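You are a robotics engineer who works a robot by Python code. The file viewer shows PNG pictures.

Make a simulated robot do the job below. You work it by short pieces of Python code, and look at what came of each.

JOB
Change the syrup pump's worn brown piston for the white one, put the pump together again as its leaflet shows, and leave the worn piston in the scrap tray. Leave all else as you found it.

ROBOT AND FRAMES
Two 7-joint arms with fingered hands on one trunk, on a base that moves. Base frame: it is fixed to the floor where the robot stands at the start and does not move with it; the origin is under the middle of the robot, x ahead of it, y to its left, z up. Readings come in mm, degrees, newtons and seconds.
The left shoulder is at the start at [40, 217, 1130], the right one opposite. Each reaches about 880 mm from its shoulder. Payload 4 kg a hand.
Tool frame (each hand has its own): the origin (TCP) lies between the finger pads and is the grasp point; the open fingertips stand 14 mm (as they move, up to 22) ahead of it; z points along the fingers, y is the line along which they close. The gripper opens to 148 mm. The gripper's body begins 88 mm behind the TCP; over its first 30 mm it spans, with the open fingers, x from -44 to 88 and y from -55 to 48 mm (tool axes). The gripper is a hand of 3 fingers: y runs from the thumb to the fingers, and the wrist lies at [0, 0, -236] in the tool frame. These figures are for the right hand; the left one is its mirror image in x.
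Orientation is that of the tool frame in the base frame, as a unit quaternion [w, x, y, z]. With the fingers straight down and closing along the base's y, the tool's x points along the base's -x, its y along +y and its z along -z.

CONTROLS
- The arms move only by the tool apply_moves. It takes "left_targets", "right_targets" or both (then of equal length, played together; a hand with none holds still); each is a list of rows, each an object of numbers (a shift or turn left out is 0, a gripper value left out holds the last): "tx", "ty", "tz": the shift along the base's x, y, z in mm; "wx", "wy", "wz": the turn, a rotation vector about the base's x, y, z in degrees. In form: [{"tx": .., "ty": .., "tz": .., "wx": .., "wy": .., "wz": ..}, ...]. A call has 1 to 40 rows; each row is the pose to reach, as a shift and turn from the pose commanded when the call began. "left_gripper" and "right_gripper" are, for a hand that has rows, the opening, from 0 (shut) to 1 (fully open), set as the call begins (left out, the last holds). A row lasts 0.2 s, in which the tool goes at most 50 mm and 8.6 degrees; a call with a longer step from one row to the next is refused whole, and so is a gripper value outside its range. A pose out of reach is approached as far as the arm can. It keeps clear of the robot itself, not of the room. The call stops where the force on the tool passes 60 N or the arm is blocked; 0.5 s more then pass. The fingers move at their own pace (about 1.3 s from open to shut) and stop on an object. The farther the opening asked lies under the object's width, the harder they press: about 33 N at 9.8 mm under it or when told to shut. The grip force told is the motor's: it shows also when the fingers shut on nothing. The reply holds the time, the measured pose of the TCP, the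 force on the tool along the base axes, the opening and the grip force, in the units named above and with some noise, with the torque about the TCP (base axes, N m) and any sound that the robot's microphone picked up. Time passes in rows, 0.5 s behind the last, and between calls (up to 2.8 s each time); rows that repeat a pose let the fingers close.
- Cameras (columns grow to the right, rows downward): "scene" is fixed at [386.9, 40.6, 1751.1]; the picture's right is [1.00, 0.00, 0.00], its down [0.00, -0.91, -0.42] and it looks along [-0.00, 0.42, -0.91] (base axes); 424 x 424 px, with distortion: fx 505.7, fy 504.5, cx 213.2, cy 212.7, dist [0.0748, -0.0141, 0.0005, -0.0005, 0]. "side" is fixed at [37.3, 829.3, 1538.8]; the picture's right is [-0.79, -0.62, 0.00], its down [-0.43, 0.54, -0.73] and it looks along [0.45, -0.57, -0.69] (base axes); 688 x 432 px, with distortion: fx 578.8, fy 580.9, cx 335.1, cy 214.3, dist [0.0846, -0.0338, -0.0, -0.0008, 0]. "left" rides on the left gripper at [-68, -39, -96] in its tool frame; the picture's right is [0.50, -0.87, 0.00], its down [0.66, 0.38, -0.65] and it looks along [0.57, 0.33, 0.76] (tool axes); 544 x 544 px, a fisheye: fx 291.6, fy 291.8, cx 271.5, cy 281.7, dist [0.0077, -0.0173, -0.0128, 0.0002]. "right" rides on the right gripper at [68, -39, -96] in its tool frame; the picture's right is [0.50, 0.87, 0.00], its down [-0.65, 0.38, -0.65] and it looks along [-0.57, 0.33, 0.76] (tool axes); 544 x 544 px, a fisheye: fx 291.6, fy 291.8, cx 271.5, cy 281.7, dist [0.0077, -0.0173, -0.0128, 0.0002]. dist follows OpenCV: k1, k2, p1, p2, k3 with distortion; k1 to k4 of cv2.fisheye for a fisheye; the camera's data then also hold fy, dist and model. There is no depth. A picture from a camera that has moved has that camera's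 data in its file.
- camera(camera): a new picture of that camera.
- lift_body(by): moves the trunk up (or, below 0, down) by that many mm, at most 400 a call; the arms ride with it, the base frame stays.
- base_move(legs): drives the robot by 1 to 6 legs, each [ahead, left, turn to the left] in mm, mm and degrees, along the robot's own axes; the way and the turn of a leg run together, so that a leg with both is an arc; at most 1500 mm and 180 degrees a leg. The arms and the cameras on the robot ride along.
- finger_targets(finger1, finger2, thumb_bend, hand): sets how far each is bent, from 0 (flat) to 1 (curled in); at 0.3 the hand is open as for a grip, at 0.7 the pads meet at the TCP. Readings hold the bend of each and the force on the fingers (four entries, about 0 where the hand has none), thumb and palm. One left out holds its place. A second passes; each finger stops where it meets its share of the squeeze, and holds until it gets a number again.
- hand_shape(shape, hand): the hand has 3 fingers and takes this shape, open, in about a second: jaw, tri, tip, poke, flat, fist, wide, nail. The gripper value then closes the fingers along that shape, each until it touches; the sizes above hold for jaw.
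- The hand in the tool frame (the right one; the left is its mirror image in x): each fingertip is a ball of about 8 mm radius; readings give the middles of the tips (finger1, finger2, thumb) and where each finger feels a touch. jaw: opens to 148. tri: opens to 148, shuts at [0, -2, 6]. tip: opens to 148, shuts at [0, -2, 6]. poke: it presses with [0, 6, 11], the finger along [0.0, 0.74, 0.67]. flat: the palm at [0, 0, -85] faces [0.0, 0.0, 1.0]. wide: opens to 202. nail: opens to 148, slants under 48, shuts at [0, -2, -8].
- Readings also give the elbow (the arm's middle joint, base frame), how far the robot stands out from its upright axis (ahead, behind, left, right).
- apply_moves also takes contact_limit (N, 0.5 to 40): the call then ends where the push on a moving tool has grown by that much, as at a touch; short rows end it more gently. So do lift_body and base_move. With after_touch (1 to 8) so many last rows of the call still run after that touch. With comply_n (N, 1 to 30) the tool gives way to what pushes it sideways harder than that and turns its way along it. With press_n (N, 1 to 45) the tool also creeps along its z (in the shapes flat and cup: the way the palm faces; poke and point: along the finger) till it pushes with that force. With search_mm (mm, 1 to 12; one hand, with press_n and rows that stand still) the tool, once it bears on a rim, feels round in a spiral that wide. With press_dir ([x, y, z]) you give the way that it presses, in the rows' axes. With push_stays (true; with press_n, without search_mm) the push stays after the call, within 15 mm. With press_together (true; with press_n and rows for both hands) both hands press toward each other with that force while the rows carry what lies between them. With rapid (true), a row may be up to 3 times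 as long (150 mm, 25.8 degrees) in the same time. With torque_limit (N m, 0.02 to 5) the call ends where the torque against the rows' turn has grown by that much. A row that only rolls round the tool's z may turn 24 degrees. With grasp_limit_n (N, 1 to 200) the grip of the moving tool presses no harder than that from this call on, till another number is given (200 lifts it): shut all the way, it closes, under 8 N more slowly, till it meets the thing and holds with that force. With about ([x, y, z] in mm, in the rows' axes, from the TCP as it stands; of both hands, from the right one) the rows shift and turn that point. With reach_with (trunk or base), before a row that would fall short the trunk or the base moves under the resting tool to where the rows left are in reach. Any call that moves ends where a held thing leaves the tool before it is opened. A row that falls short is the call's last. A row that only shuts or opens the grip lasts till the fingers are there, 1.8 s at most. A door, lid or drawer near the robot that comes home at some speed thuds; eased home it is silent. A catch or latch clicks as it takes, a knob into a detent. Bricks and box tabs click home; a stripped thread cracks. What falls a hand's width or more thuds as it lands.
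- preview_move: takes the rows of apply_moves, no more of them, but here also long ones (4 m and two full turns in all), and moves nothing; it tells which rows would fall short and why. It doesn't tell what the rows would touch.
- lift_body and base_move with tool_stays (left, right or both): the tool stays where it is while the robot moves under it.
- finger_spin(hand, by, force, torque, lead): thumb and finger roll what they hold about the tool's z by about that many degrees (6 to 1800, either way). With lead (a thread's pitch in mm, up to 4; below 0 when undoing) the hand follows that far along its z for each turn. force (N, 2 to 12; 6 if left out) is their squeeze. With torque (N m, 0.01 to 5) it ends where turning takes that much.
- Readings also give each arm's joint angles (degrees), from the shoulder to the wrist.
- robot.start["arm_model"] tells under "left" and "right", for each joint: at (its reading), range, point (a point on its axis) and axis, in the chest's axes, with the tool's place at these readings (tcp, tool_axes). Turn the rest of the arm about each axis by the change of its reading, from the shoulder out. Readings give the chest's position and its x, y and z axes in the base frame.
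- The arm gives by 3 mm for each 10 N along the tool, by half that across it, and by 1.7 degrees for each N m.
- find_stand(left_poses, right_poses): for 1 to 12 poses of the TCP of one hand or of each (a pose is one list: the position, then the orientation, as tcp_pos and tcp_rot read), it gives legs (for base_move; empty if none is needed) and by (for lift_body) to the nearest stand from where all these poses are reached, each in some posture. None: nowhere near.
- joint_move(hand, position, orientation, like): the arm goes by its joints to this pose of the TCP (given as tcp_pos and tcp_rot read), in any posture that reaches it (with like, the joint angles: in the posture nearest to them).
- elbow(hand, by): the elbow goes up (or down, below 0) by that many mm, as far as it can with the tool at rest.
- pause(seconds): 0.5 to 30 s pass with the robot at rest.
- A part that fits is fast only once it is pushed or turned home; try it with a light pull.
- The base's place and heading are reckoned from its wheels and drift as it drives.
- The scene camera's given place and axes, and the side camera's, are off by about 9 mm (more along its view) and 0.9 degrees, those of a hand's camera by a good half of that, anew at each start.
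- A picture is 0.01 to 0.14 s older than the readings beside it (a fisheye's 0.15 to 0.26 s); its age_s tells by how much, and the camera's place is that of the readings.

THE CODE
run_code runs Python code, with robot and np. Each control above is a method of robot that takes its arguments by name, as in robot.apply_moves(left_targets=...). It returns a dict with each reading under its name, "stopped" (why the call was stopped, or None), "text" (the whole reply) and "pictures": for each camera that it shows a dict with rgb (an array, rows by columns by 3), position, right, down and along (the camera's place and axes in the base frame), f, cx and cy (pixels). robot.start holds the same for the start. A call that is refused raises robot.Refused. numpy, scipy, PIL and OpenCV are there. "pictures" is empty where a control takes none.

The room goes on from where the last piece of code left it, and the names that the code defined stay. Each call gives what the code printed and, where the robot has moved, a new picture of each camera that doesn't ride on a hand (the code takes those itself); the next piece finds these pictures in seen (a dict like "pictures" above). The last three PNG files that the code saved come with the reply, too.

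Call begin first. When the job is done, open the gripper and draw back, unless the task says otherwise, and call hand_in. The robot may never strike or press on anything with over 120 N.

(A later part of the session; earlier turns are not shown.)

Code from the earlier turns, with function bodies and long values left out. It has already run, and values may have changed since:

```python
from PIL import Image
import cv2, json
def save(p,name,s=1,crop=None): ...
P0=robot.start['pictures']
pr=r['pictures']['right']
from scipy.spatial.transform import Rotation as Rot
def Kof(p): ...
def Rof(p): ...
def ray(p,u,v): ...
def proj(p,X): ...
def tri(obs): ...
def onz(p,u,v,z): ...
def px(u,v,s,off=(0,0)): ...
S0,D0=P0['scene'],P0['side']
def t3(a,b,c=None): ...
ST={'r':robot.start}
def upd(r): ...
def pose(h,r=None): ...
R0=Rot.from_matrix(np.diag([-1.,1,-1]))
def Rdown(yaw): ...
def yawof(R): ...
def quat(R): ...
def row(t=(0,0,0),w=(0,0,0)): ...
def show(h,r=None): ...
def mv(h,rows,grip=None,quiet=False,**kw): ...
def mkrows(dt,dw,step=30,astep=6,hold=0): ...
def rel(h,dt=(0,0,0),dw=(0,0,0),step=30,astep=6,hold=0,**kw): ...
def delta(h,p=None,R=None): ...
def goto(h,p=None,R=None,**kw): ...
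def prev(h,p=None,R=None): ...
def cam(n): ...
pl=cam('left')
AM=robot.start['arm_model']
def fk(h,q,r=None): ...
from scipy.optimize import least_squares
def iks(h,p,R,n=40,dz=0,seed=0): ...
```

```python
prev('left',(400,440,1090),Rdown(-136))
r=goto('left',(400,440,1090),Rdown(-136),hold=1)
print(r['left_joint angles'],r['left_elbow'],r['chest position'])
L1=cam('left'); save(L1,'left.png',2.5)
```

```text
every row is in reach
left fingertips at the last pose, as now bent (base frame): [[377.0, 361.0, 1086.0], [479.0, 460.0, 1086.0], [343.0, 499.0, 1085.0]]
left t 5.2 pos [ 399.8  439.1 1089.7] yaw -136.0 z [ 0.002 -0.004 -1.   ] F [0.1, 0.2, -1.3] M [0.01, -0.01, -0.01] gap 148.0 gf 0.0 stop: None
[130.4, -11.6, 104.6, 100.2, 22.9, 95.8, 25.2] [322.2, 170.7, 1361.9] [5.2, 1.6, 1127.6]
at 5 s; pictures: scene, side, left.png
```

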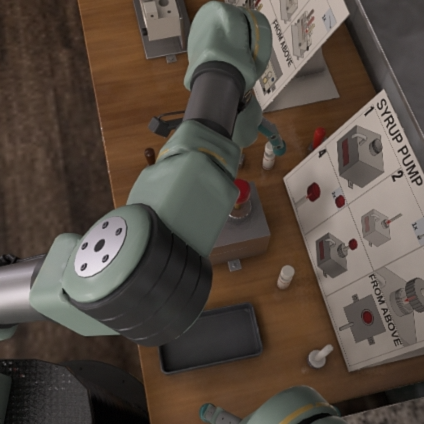

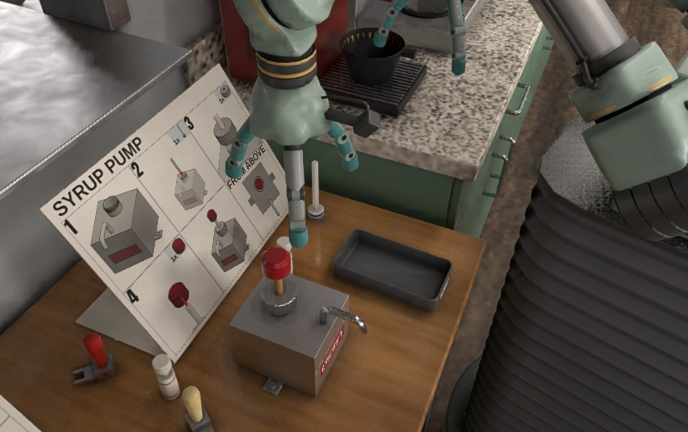

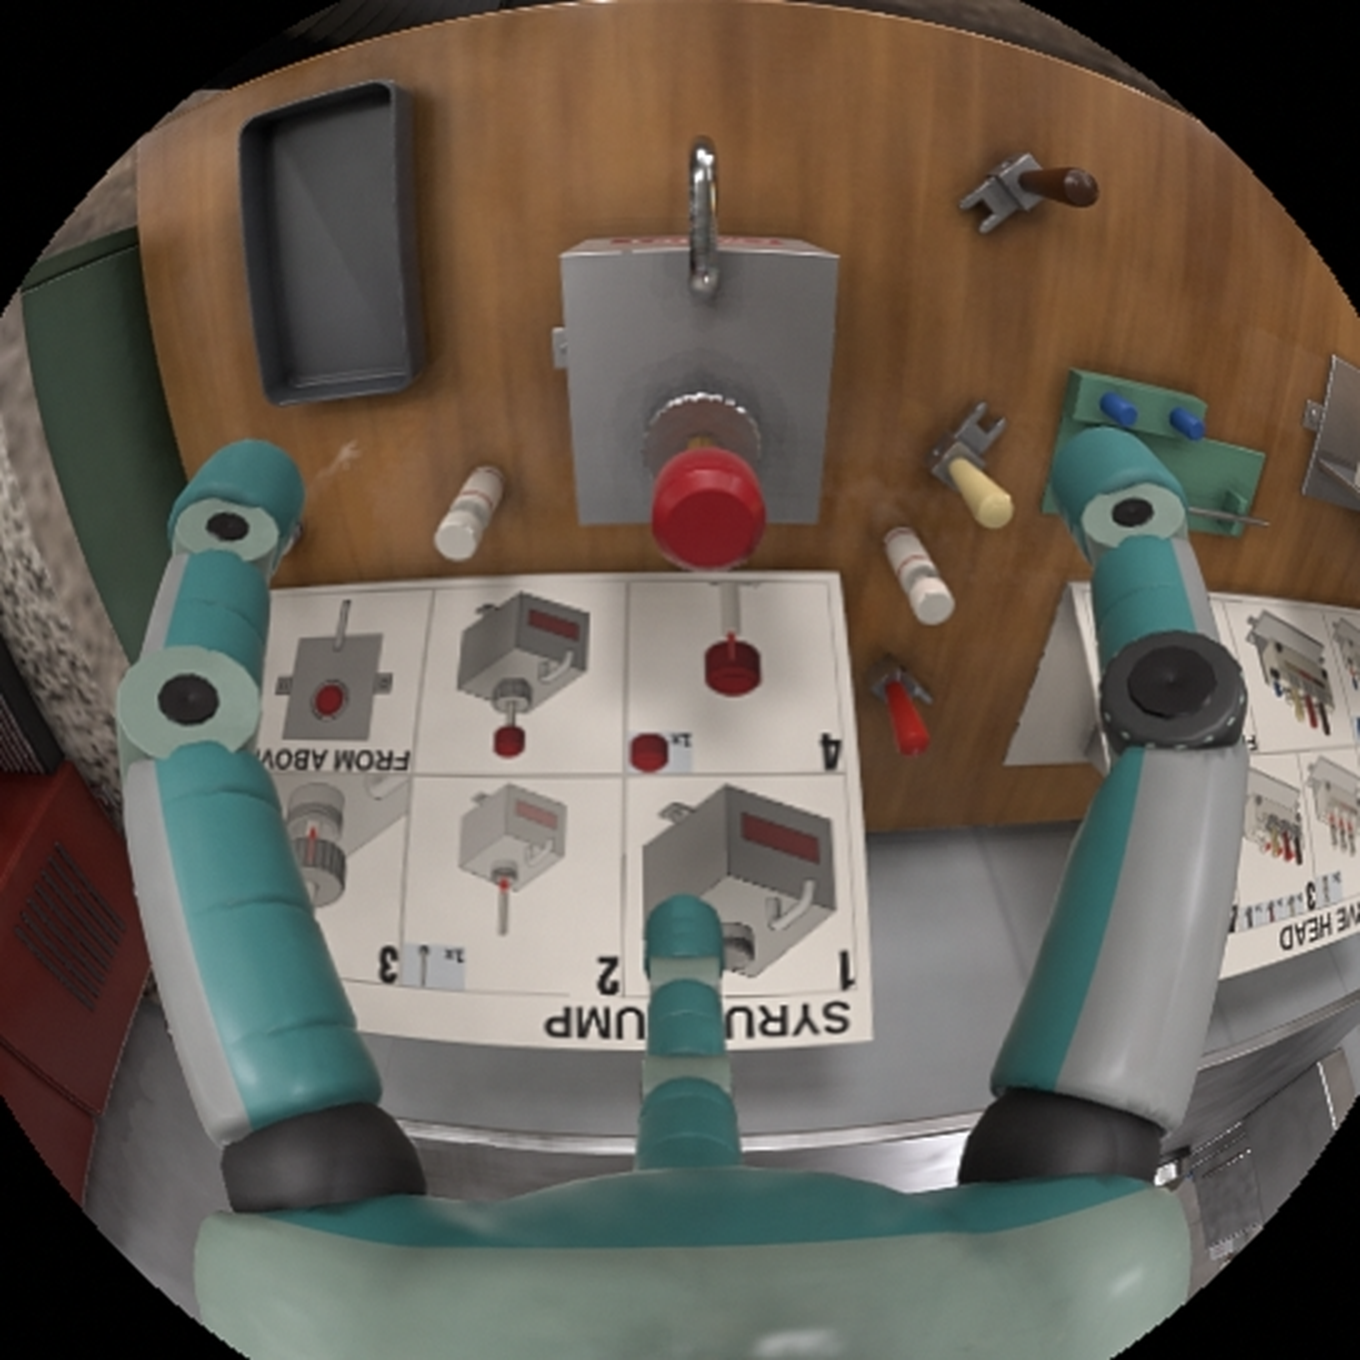

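```python
VIEWS=[]
def snap(h='left'):
    r=upd(robot.camera(camera=h)); p=dict(r['pictures'][h]); 
    rr=r if h+'_tcp_pos' in r else ST['r']
    p['tcp'],p['R']=pose(h,rr); p['hand']=h; VIEWS.append(p); return p
r=robot.camera(camera='left'); print(r.keys())
snap()
for P,y in [((432,458,1010),-136),((432,458,1010),-76),((432,458,1010),-16),((432,458,1060),-106),((432,458,1010),-196),((432,458,1010),-246)]:
    r=goto('left',P,Rdown(y),hold=2,astep=8); print(r['left_joint angles'],r['left_elbow']); snap()
def sheet(ims,name,cols=3,s=1):
    ims=[np.asarray(i['rgb'] if isinstance(i,dict) else i) for i in ims]
    h=max(i.shape[0] for i in ims); w=max(i.shape[1] for i in ims); n=(len(ims)+cols-1)//cols
    A=np.zeros((n*h,cols*w,3),np.uint8)
    for k,i in enumerate(ims): A[k//cols*h:k//cols*h+i.shape[0],k%cols*w:k%cols*w+i.shape[1]]=i
    save(A,name,s)
sheet(VIEWS[1:],'v.png',3,1.2)
```

```text
dict_keys(['stopped', 'text', 'taken', 'pictures'])
left t 7.5 pos [ 433.   457.6 1012.4] yaw -136.1 z [-0.    -0.004 -1.   ] F [-0.6, 0.2, 0.2] M [0.04, 0.01, 0.02] gap 148.0 gf 0.1 stop: None
[120.6, -8.3, 107.5, 98.0, 34.5, 89.7, 26.5] [359.6, 190.3, 1306.4]
left t 9.5 pos [ 431.1  458.  1007.6] yaw -76.0 z [-0.008  0.003 -1.   ] F [0.1, 0.1, 0.4] M [-0.01, 0.01, 0.01] gap 148.0 gf 0.0 stop: None
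[109.5, -10.4, 93.5, 98.7, 37.6, 105.3, 73.5] [385.4, 179.7, 1250.3]
left t 11.7 pos [ 432.4  460.8 1011.7] yaw -15.9 z [ 0.  0. -1.] F [-0.8, 0.4, 0.3] M [0.0, -0.01, -0.02] gap 148.0 gf 0.0 stop: None
[99.5, -9.5, 79.8, 98.2, 35.6, 124.4, 119.9] [400.4, 186.4, 1196.8]
left t 14.6 pos [ 432.5  453.9 1059.4] yaw -106.1 z [ 0.002 -0.006 -1.   ] F [-1.3, 0.5, -0.6] M [0.0, -0.02, 0.02] gap 148.0 gf 0.1 stop: None
[121.6, -9.5, 100.7, 94.8, 28.6, 100.6, 52.2] [355.9, 187.3, 1315.3]
left t 17.7 pos [ 431.1  460.2 1010.1] yaw 164.0 z [ 0.001 -0.004 -1.   ] F [-0.5, -0.9, 0.5] M [-0.01, 0.01, -0.02] gap 148.0 gf 0.1 stop: None
[134.1, -1.2, 126.0, 98.3, 24.3, 70.0, -14.2] [315.4, 233.6, 1369.0]
left t 19.5 pos [ 432.3  457.2 1011.1] yaw 113.8 z [ 0.001 -0.003 -1.   ] F [0.6, 0.8, 0.9] M [0.02, 0.0, -0.02] gap 148.0 gf 0.0 stop: None
[137.8, 1.5, 131.5, 98.4, 18.9, 65.3, -57.2] [297.5, 246.8, 1387.0]
at 20 s; pictures: scene, side, v.png
```

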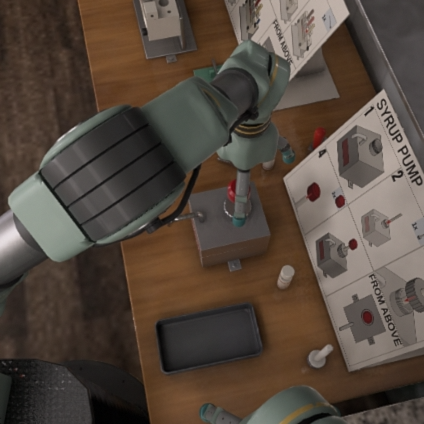

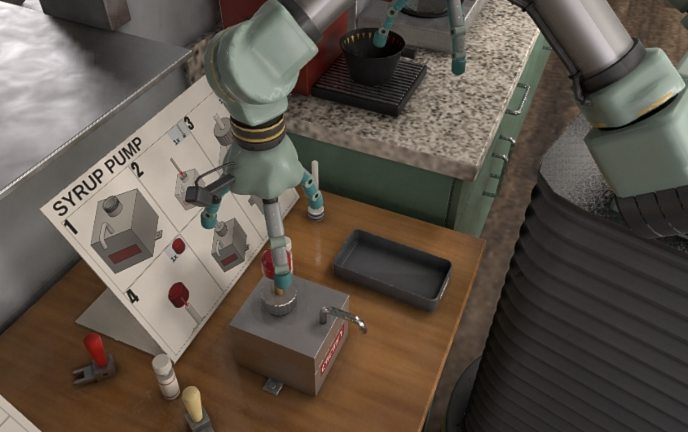

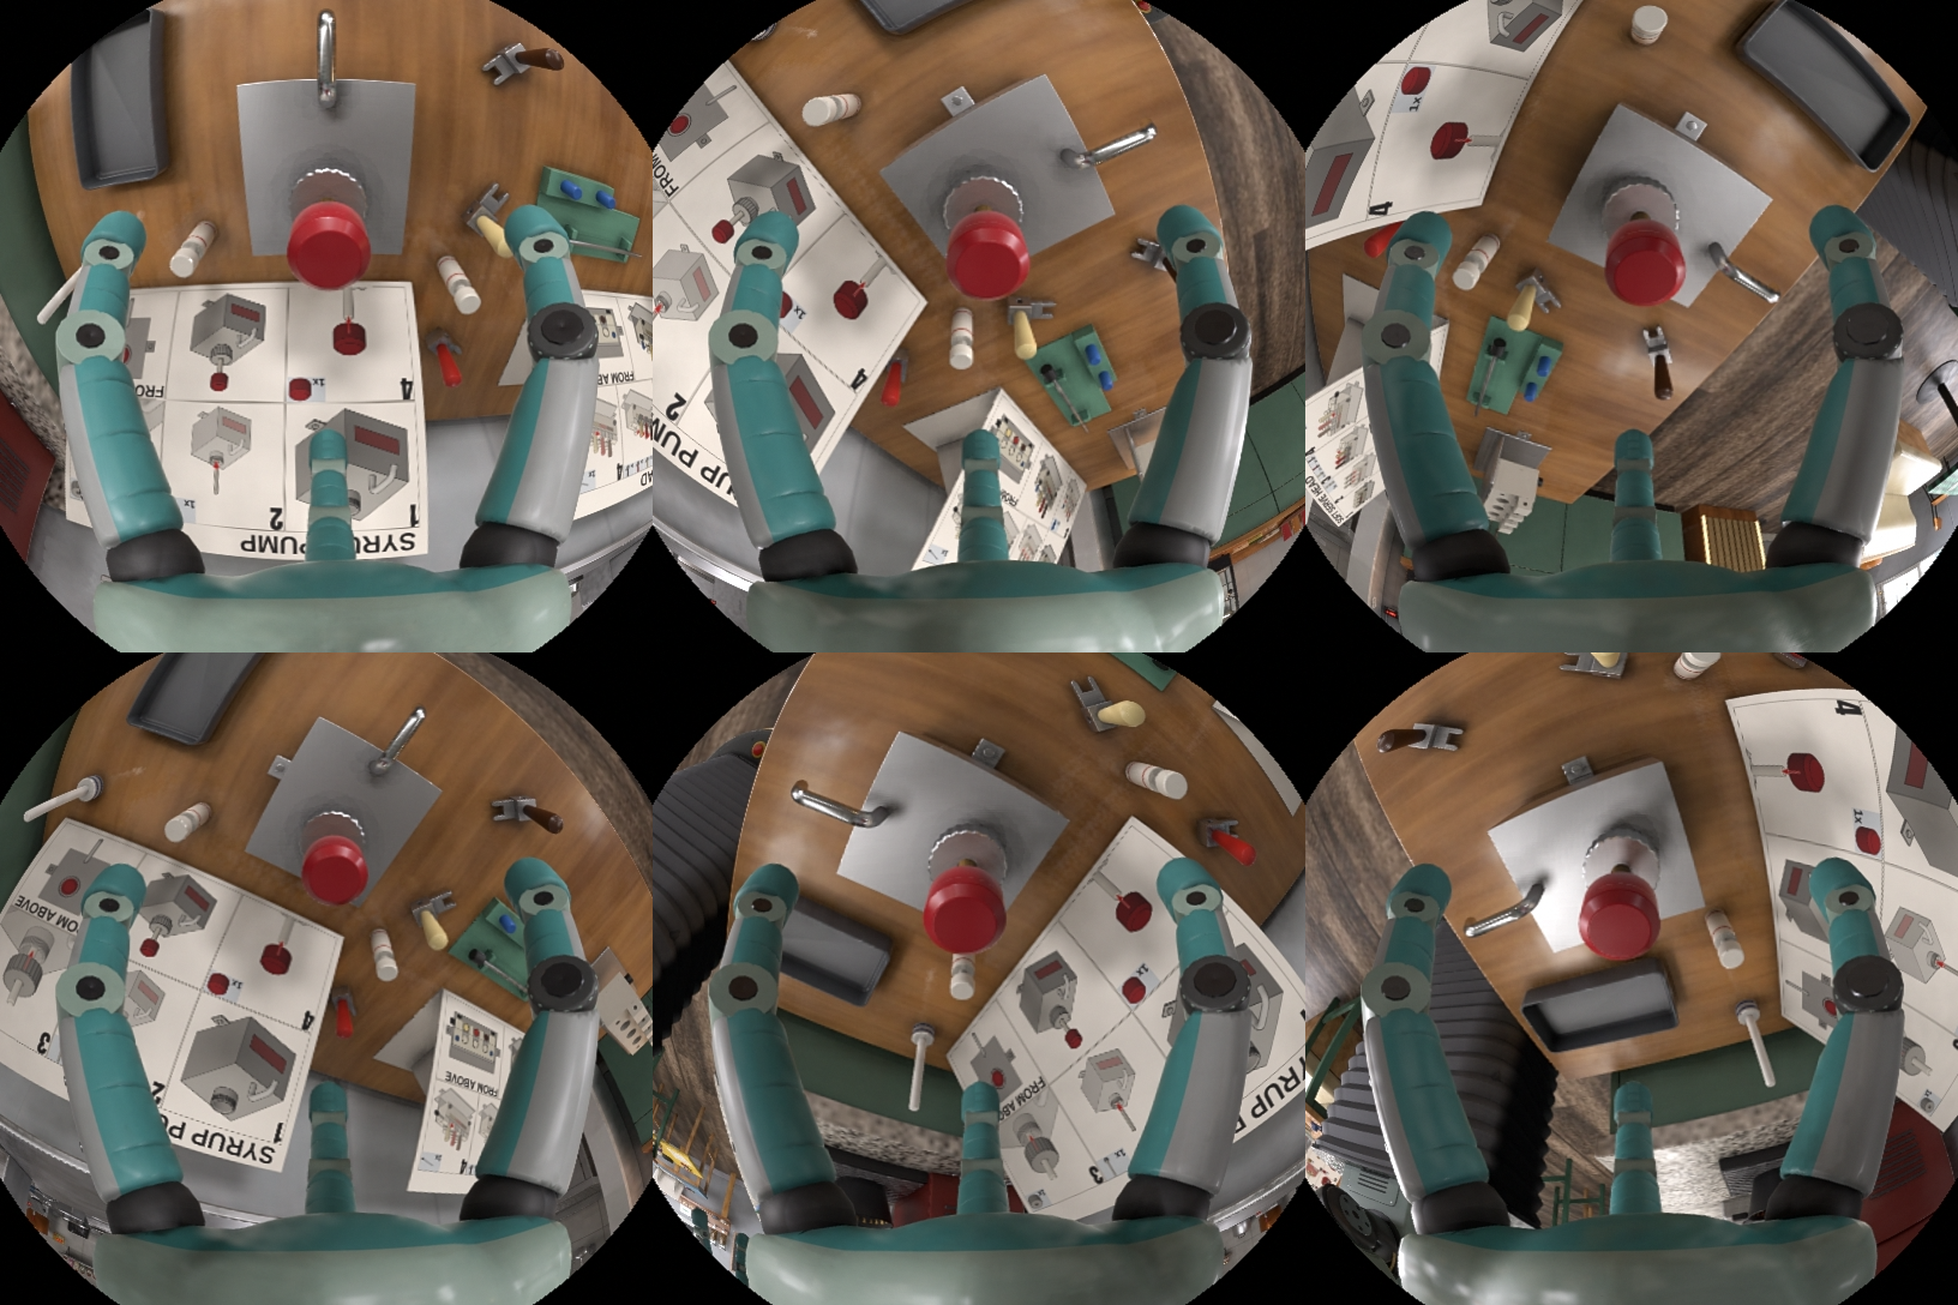

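```python
for i in range(5):
    r=upd(robot.pause(seconds=0.5)); print(r['left_tcp_pos'],r['left_tcp_rot'],r['left_force'],r['chest position'],r['robot x, y, heading'],fk('left',r['left_joint angles'],r)[0].round(1))
print(r['text'])
for v in VIEWS:
    M=v['R'].as_matrix(); print((M.T@(v['position']-v['tcp'])).round(1),(M.T@v['along']).round(4),(M.T@v['right']).round(4))
```

```text
[432.0, 457.2, 1011.1] [0.001, 0.838, -0.546, 0.001] [-0.3, -0.6, -0.6] [5.3, 2.2, 1129.3] [-2.0, -5.7, 0.1] [ 427.   457.4 1015.1]
[432.0, 457.3, 1011.1] [0.001, 0.838, -0.545, 0.001] [0.2, 0.6, -0.8] [5.3, 2.2, 1129.3] [-2.0, -5.7, 0.1] [ 427.   457.4 1015.2]
[432.0, 457.3, 1011.1] [0.001, 0.838, -0.545, 0.001] [-0.4, 0.1, 0.2] [5.3, 2.2, 1129.3] [-2.0, -5.7, 0.1] [ 427.   457.4 1015.1]
[432.1, 457.2, 1011.1] [0.001, 0.838, -0.545, 0.001] [0.2, -0.9, -1.1] [5.3, 2.2, 1129.3] [-2.0, -5.7, 0.1] [ 427.   457.4 1015.1]
[432.1, 457.2, 1011.1] [0.001, 0.838, -0.546, 0.001] [0.2, 1.5, -0.2] [5.3, 2.2, 1129.3] [-2.0, -5.7, 0.1] [ 427.   457.4 1015.1]
time: 22.1
left_tcp_pos: [432.1, 457.2, 1011.1]
left_tcp_rot: [0.001, 0.838, -0.546, 0.001]
left_force: [0.2, 1.5, -0.2]
left_mean force: [-0.07, -0.38, -0.02]
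left_moment: [0.01, -0.02, -0.01]
left_finger_gap: 148.0
left_finger_force: 0.0
left_shape: jaw
left_bend: [0.3, 0.3, 0.3]
left_finger forces: [0.1, 0.0, 0.0, 0.0, 0.0, 0.1]
left_fingertips: [[-70.6, 41.4, 5.8], [71.6, 40.6, 6.8], [0.2, -81.8, 5.3]]
left_joint angles: [137.9, 1.5, 131.5, 98.5, 18.9, 65.2, -57.1]
left_elbow: [297.5, 246.8, 1387.0]
right_tcp_pos: [451.4, 42.5, 1102.4]
right_tcp_rot: [-0.002, 0.001, 1.0, 0.001]
right_force: [-0.3, 0.9, 0.6]
right_mean force: [0.23, 0.23, 0.2]
right_moment: [0.02, -0.02, 0.0]
right_finger_gap: 148.0
right_finger_force: 0.1
right_shape: jaw
right_bend: [0.3, 0.3, 0.3]
right_finger forces: [0.0, 0.1, 0.0, 0.0, 0.0, 0.1]
right_fingertips: [[69.7, 41.2, 5.9], [-70.8, 41.0, 5.9], [1.1, -83.0, 6.5]]
right_joint angles: [115.2, 5.5, -86.6, 82.8, -107.7, 122.0, 127.9]
right_elbow: [370.8, -220.9, 1287.9]
trunk travel left (down, up): [-300.0, 206.0]
robot x, y, heading: [-2.0, -5.7, 0.1]
stands out: [534.0, 276.0, 567.0, 284.0]
chest position: [5.3, 2.2, 1129.3]
chest axes: [[1.0, 0.0, -0.0046], [0.0, 1.0, -0.0012], [0.0046, 0.0012, 1.0]]
[-66.9 -40.1 -97.5] [0.5666 0.3275 0.7561] [ 4.998e-01 -8.661e-01  6.000e-04]
[-67.9 -38.2 -95.5] [0.5669 0.3255 0.7568] [ 4.976e-01 -8.675e-01  4.000e-04]
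[-67.  -40.1 -97. ] [0.5661 0.3284 0.7562] [ 0.5002 -0.8659  0.0015]
[-67.  -40.  -96.9] [0.565  0.328  0.7571] [ 5.019e-01 -8.649e-01  1.000e-04]
[-66.3 -39.7 -98.1] [0.5655 0.3283 0.7566] [ 5.020e-01 -8.648e-01  3.000e-04]
[-68.3 -39.3 -96. ] [0.5662 0.326  0.757 ] [ 4.998e-01 -8.661e-01 -8.000e-04]
[-70.1 -38.1 -96.2] [0.5646 0.3273 0.7577] [ 0.4997 -0.8662  0.0019]
at 22 s; pictures: scene, side
```

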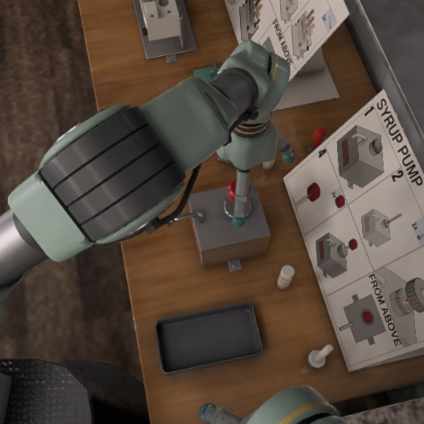

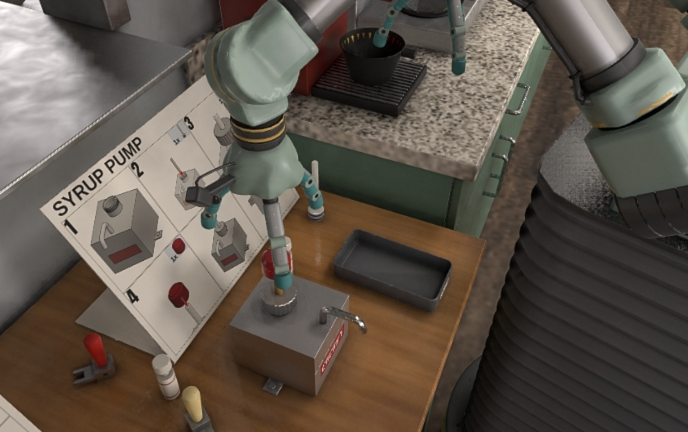

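```python
stack=np.array([v['rgb'] for v in VIEWS]).astype(float)
sd=cv2.GaussianBlur(stack.std(0).mean(2),(0,0),3)
med=np.median(stack,0)
handmask=np.zeros((544,544),np.uint8)
for poly in [[(165,480),(250,430),(315,470),(280,760),(400,1090),(440,1190),(640,1160),(635,890),(730,890),(745,1160),(950,1180),(985,1050),(1090,740),(1045,450),(1130,420),(1195,490),(1260,700),(1190,1140),(1200,1360),(190,1360),(200,1140),(105,720)]]:
    cv2.fillPoly(handmask,[np.int32(np.array(poly)/2.5)],1)
yy,xx=np.mgrid[:544,:544]
valid=((cv2.dilate(handmask,np.ones((9,9)))==0)&(np.hypot(xx-271.5,yy-281.7)<275)).astype(np.uint8)
sift=cv2.SIFT_create(nfeatures=3000,contrastThreshold=0.02)
def feats(v):
    if 'kp' not in v:
        g=cv2.cvtColor(cv2.resize(v['rgb'],None,fx=2,fy=2,interpolation=cv2.INTER_CUBIC),cv2.COLOR_RGB2GRAY)
        k,d=sift.detectAndCompute(g,cv2.resize(valid,None,fx=2,fy=2,interpolation=cv2.INTER_NEAREST))
        v['kp']=(np.array([x.pt for x in k])+.5)/2-.5-0.125; v['des']=d
    return v['kp'],v['des']
def camray(p,uv):
    x=(uv[:,0]-p['cx'])/p['f']; y=(uv[:,1]-p['cy'])/p['fy']; td=np.hypot(x,y); k=p['dist']; t=td.copy()
    for _ in range(20):
        t-=(t*(1+k[0]*t**2+k[1]*t**4+k[2]*t**6+k[3]*t**8)-td)/(1+3*k[0]*t**2+5*k[1]*t**4+7*k[2]*t**6+9*k[3]*t**8)
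    return np.c_[np.sin(t)*x/td,np.sin(t)*y/td,np.cos(t)]
def matches(V):
    out=[]
    for i in range(len(V)):
        for j in range(i+1,len(V)):
            a,da=feats(V[i]);b,db=feats(V[j])
            m=[x for x,y in cv2.BFMatcher().knnMatch(da,db,k=2) if x.distance<0.72*y.distance]
            if not m: continue
            ra=camray(V[i],a[[x.queryIdx for x in m]]); rb=camray(V[j],b[[x.trainIdx for x in m]])
            e,X=epi(V[i]['position'],Rof(V[i]),V[j]['position'],Rof(V[j]),ra,rb)
            ok=(np.abs(e)<0.03)&(X[:,2]>700)&(X[:,2]<1050)
            if ok.sum(): out.append((i,j,ra[ok],rb[ok]))
    return out
def epi(ca,Ra,cb,Rb,ra,rb):
    A=ra@Ra;B=rb@Rb;t=cb-ca;tn=t/np.linalg.norm(t)
    na=np.cross(tn,A); nb=np.cross(tn,B)
    e=(na*B).sum(1)/np.sqrt((na**2).sum(1)+(nb**2).sum(1)+1e-9)
    n=np.cross(A,B); s=(np.cross(t,B)*n).sum(1)/((n*n).sum(1)+1e-12)
    return e,ca+A*s[:,None]
MT=matches(VIEWS); print([(i,j,len(a)) for i,j,a,b in MT])
CN=np.array([-68,-39,-96.]); RN=np.array([[0.5,-0.866,0],[0.655,0.378,-0.654],[0.566,0.327,0.757]]); RN=Rot.from_matrix(RN).as_matrix()
def campose(v,x,mode):
    if mode=='cam': c=np.array(v['position']);R=Rot.from_matrix(Rof(v)).as_matrix()
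    else: M=v['R'].as_matrix(); c=v['tcp']+M@CN; R=RN@M.T
    return c+R.T@x[:3], Rot.from_rotvec(np.radians(x[3:6])).as_matrix()@R
for mode in ('cam','tcp'):
    def f(x):
        cp=[campose(v,x,mode) for v in VIEWS]
        return np.r_[np.concatenate([epi(*cp[i],*cp[j],a,b)[0]*291 for i,j,a,b in MT]),x[:3]/4,x[3:6]/.5]
    s=least_squares(f,np.zeros(6),loss='soft_l1',f_scale=0.3)
    print(mode,s.x.round(2),np.median(np.abs(f(np.zeros(6)))),np.median(np.abs(s.fun)))
```

```text
[(0, 1, 224), (0, 2, 105), (0, 3, 30), (0, 4, 155), (0, 5, 166), (0, 6, 54), (1, 2, 125), (1, 3, 39), (1, 4, 180), (1, 5, 104), (1, 6, 43), (2, 3, 67), (2, 4, 114), (2, 5, 54), (2, 6, 26), (3, 4, 64), (3, 5, 6), (3, 6, 14), (4, 5, 102), (4, 6, 46), (5, 6, 121)]
cam [ 1.0000e+00  1.7101e+02 -2.1013e+02 -4.0000e-02  2.0000e-01 -1.0300e+00] 1.403629135976127 0.5984294042952233
tcp [  -2.08  134.66 -164.      0.23   -1.26    0.81] 1.185501098644879 0.671598277886416
at 22 s; pictures: none, as the robot has not moved
```

```python
def fitBA(V,MT,mode='cam',sp=1.5,sr=0.25,verbose=True):
    n=len(V)
    def cps(x):
        out=[]
        for k,v in enumerate(V):
            c,R=campose(v,x[:6],mode); d=x[6+6*k:12+6*k]
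            out.append((c+d[:3],R@Rot.from_rotvec(np.radians(d[3:])).as_matrix().T))
        return out
    def f(x):
        cp=cps(x); e=np.concatenate([epi(*cp[i],*cp[j],a,b)[0]*291 for i,j,a,b in MT])/0.25
        e=np.sign(e)*np.sqrt(np.log1p(e**2))
        d=x[6:].reshape(n,6)
        return np.r_[e,x[:3]/3,x[3:6]/.5,(d[:,:3]/sp).ravel(),(d[:,3:]/sr).ravel()]
    s=least_squares(f,np.zeros(6+6*n),max_nfev=60)
    cp=cps(s.x); e=np.concatenate([epi(*cp[i],*cp[j],a,b)[0]*291 for i,j,a,b in MT])
    if verbose: print(mode,'mount',s.x[:6].round(2),'med',np.median(np.abs(e)).round(3)); print(s.x[6:].reshape(n,6).round(2))
    return s.x,cp
xa,cpa=fitBA(VIEWS,MT,'cam'); xb,cpb=fitBA(VIEWS,MT,'tcp')
```

```text
cam mount [-0.69 -3.56 -3.02 -0.34 -0.4  -0.52] med 0.15
[[ 0.6  -1.15 -0.62  0.07  0.12  0.05]
 [-0.36  0.36 -0.21  0.02 -0.   -0.04]
 [ 0.14  0.99  1.78 -0.35  0.13 -1.01]
 [ 0.26 -1.08  0.26  0.08 -0.05 -0.4 ]
 [-0.52 -0.38 -1.08  0.24 -0.14  0.33]
 [ 0.68  0.35  0.03 -0.01 -0.01 -0.16]
 [-0.8   0.92 -0.15 -0.07 -0.01  1.2 ]]
tcp mount [-0.59 -2.7  -2.32 -0.35 -0.41 -0.47] med 0.151
[[ 1.31 -0.22 -0.48  0.08  0.07  0.08]
 [ 0.56 -0.98 -1.28  0.02  0.01  0.13]
 [-0.46  0.8   2.25 -0.32  0.08 -1.01]
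 [ 0.02 -2.47  0.58  0.03 -0.02 -0.5 ]
 [-0.25  0.58 -0.09  0.26 -0.14  0.21]
 [ 0.76  0.16 -0.48  0.05 -0.03 -0.14]
 [-1.95  2.13 -0.51 -0.    0.07  1.22]]
at 22 s; pictures: none, as the robot has not moved
```

```python
def snap(h='left',wait=0.5):
    rr=upd(robot.pause(seconds=wait))
    p=dict(robot.camera(camera=h)['pictures'][h]); p['tcp'],p['R']=pose(h,rr); p['hand']=h; VIEWS.append(p); return p
snap()
goto('left',(400,450,1020),Rdown(-190),astep=8)
goto('left',(330,400,1000),Rdown(-136),astep=8); snap()
Rt=Rot.from_rotvec(np.array([0.237,-0.972,0])*20,degrees=True)*Rdown(-136)
print(Rt.as_matrix()[:,2])
prev('left',(330,400,975),Rt)
goto('left',(330,400,975),Rt); v=snap()
save(v,'left.png',2.5)
save(VIEWS[-2],'left2.png',2.5)
```

```text
left t 24.6 pos [ 399.6  451.  1019.3] yaw 170.2 z [-0.002  0.002 -1.   ] F [0.4, -0.2, 0.0] M [0.02, 0.03, 0.0] gap 148.0 gf 0.0 stop: None
left t 26.6 pos [ 329.3  400.6 1000.9] yaw -136.0 z [-0.002  0.004 -1.   ] F [0.4, -0.2, 0.0] M [-0.05, -0.01, -0.02] gap 148.0 gf 0.2 stop: None
[ 0.33243709  0.08105719 -0.93963573]
every row is in reach
left fingertips at the last pose, as now bent (base frame): [[312.0, 322.0, 955.0], [407.0, 418.0, 997.0], [278.0, 459.0, 954.0]]
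left t 28.4 pos [330.1 401.5 973.7] yaw -134.6 z [ 0.336  0.082 -0.938] F [0.8, 0.4, 0.6] M [-0.01, -0.01, -0.02] gap 148.0 gf 0.0 stop: None
at 29 s; pictures: scene, side, left.png, left2.png
```

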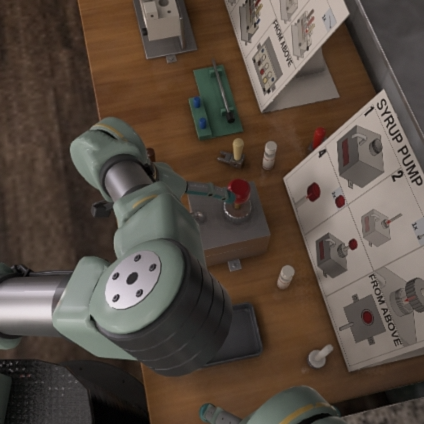

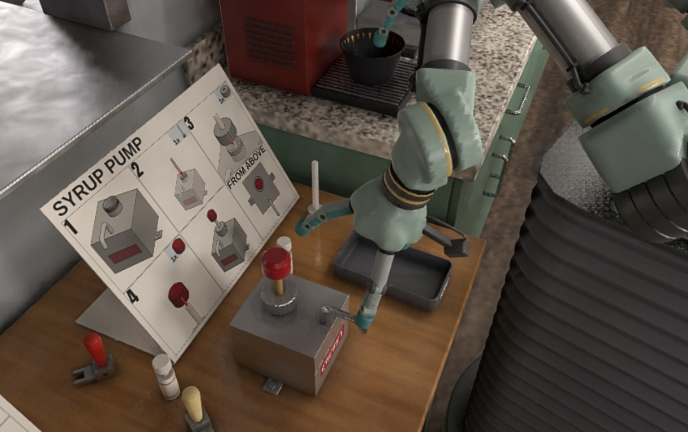

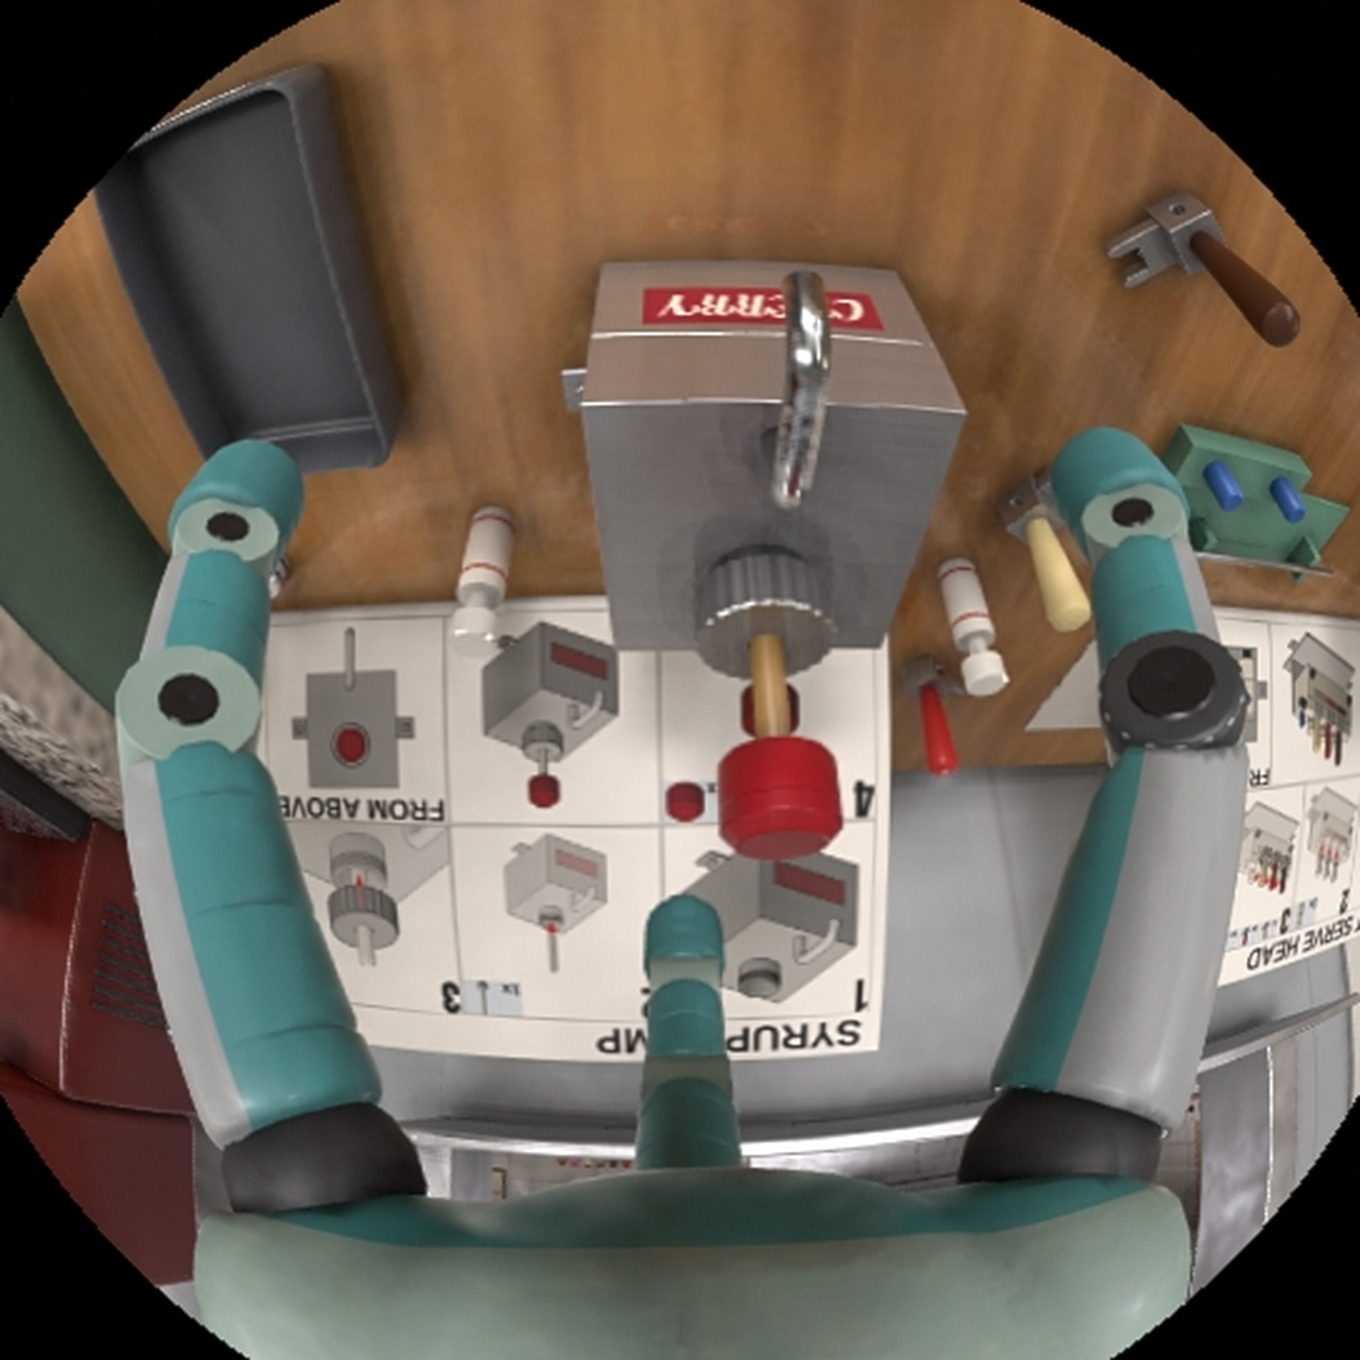

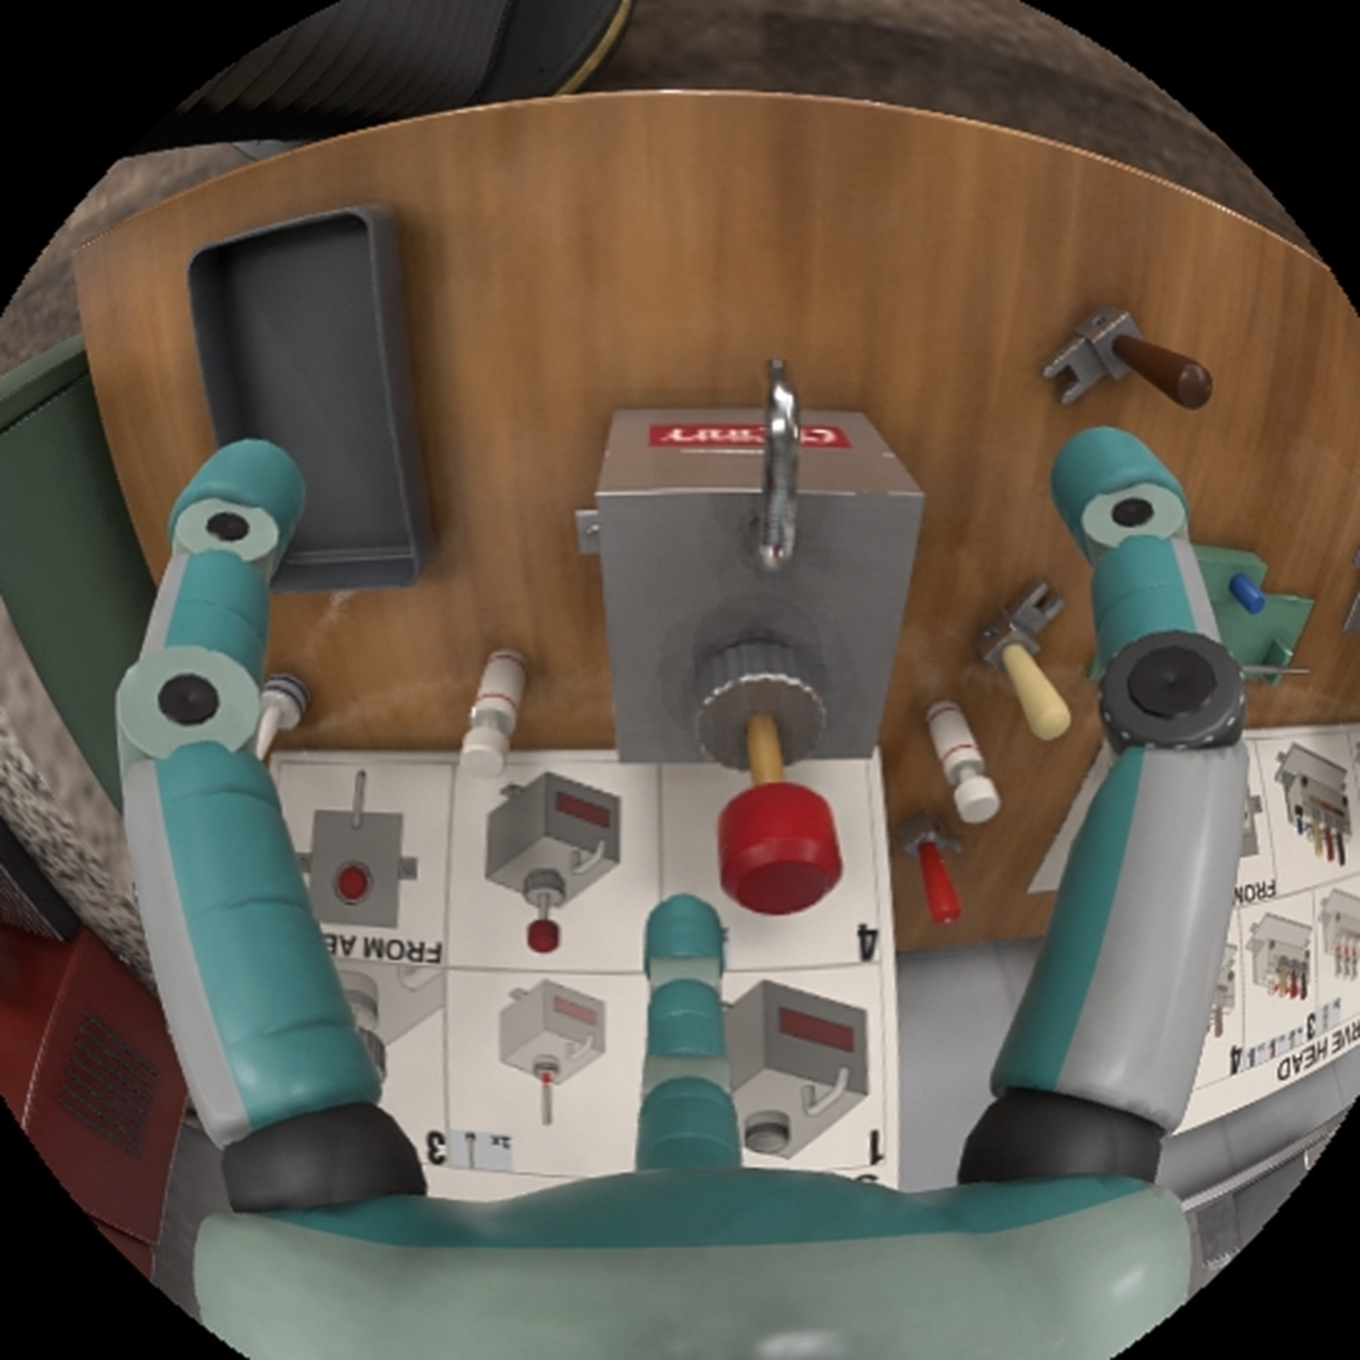

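```python
MT=matches(VIEWS)
xa,cpa=fitBA(VIEWS,MT,'cam',sr=0.3)
MOUNT=xa[:6]
def withpose(v,cR):
    w=dict(v); w['position']=cR[0]; w['right'],w['down'],w['along']=cR[1]; return w
def corr(v): return withpose(v,campose(v,MOUNT,'cam'))
CV=[withpose(v,c) for v,c in zip(VIEWS,cpa)]
def circ(c,r,n=72,axis=None):
    a=np.linspace(0,2*np.pi,n,endpoint=False); P=np.c_[r*np.cos(a),r*np.sin(a),0*a]
    if axis is not None: P=Rot.align_vectors([axis],[[0,0,1]])[0].apply(P)
    return np.array(c)+P
ANG=np.linspace(0,2*np.pi,36,endpoint=False); DIRS=np.c_[np.cos(ANG),np.sin(ANG)]
def redcontour(v,X):
    im=cv2.resize(v['rgb'],None,fx=4,fy=4,interpolation=cv2.INTER_CUBIC).astype(float)
    m=((im[...,0]>1.9*im[...,1])&(im[...,2]>0.9*im[...,1])&(im[...,0]>45)).astype(np.uint8)
    m=cv2.morphologyEx(m,cv2.MORPH_OPEN,np.ones((9,9)))
    n,l=cv2.connectedComponents(m); u=((proj(v,X)+.5)*4).astype(int); k=l[u[1],u[0]]
    if k==0: return None
    ys,xs=np.nonzero(l==k); return (np.c_[xs,ys]+.5)/4-.5
def knobpts(x): return np.vstack([circ((x[0],x[1],x[2]),x[5]),circ((x[0],x[1],x[2]-x[6]),x[4]),circ((x[0],x[1],x[3]),x[4])])
CT=[redcontour(v,(433,459,935)) for v in CV]
SUP=[(c@DIRS.T).max(0) if c is not None else None for c in CT]
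def f(x): return np.concatenate([(proj(v,knobpts(x))@DIRS.T).max(0)-s for v,s in zip(CV,SUP) if s is not None])
s=least_squares(f,[433,459,947,920,18,14,5],loss='soft_l1',f_scale=.5); print(s.x.round(1),np.median(abs(s.fun))); KN=s.x
def overlay(v,curves,name=None,center=None,half=70,s=6):
    c=proj(v,center) if center is not None else np.array([272,272]); x0,y0=int(c[0]-half),int(c[1]-half)
    im=np.array(Image.fromarray(v['rgb']).crop((x0,y0,x0+2*half,y0+2*half)).resize((int(2*half*s),int(2*half*s)),Image.LANCZOS))
    for cu in curves:
        for u in np.atleast_2d(proj(v,cu)):
            cv2.circle(im,(int((u[0]-x0+.5)*s),int((u[1]-y0+.5)*s)),1,(0,255,0),-1)
    if name: save(im,name)
    return im
x,y=KN[:2]
sheet([overlay(CV[i],[knobpts(KN),circ((x,y,880),23),circ((x,y,858),23)],center=(x,y,900),half=80,s=5) for i in (1,7,8,9)],'v.png',2)
```

```text
cam mount [-0.29 -2.91 -3.22 -0.38 -0.31 -0.63] med 0.139
[[ 0.48 -1.01 -0.75  0.04  0.09  0.03]
 [-0.37  0.31 -0.14 -0.   -0.   -0.06]
 [ 0.15  0.97  1.83 -0.35  0.12 -1.05]
 [ 0.11 -0.87  0.32  0.06 -0.05 -0.47]
 [-0.45 -0.47 -1.07  0.23 -0.14  0.31]
 [ 0.42  0.08 -0.07 -0.02 -0.03 -0.12]
 [-1.15  0.62 -0.09 -0.06  0.    1.28]
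 [ 0.82  0.31  0.32 -0.06 -0.02 -0.04]
 [ 0.37  0.22 -0.27 -0.08  0.12  0.03]
 [-0.38 -0.17 -0.07  0.18  0.04  0.05]]
[424.9 457.2 963.2 938.7  18.7  16.2   2.5] 0.5538317284599543
at 29 s; pictures: v.png
```

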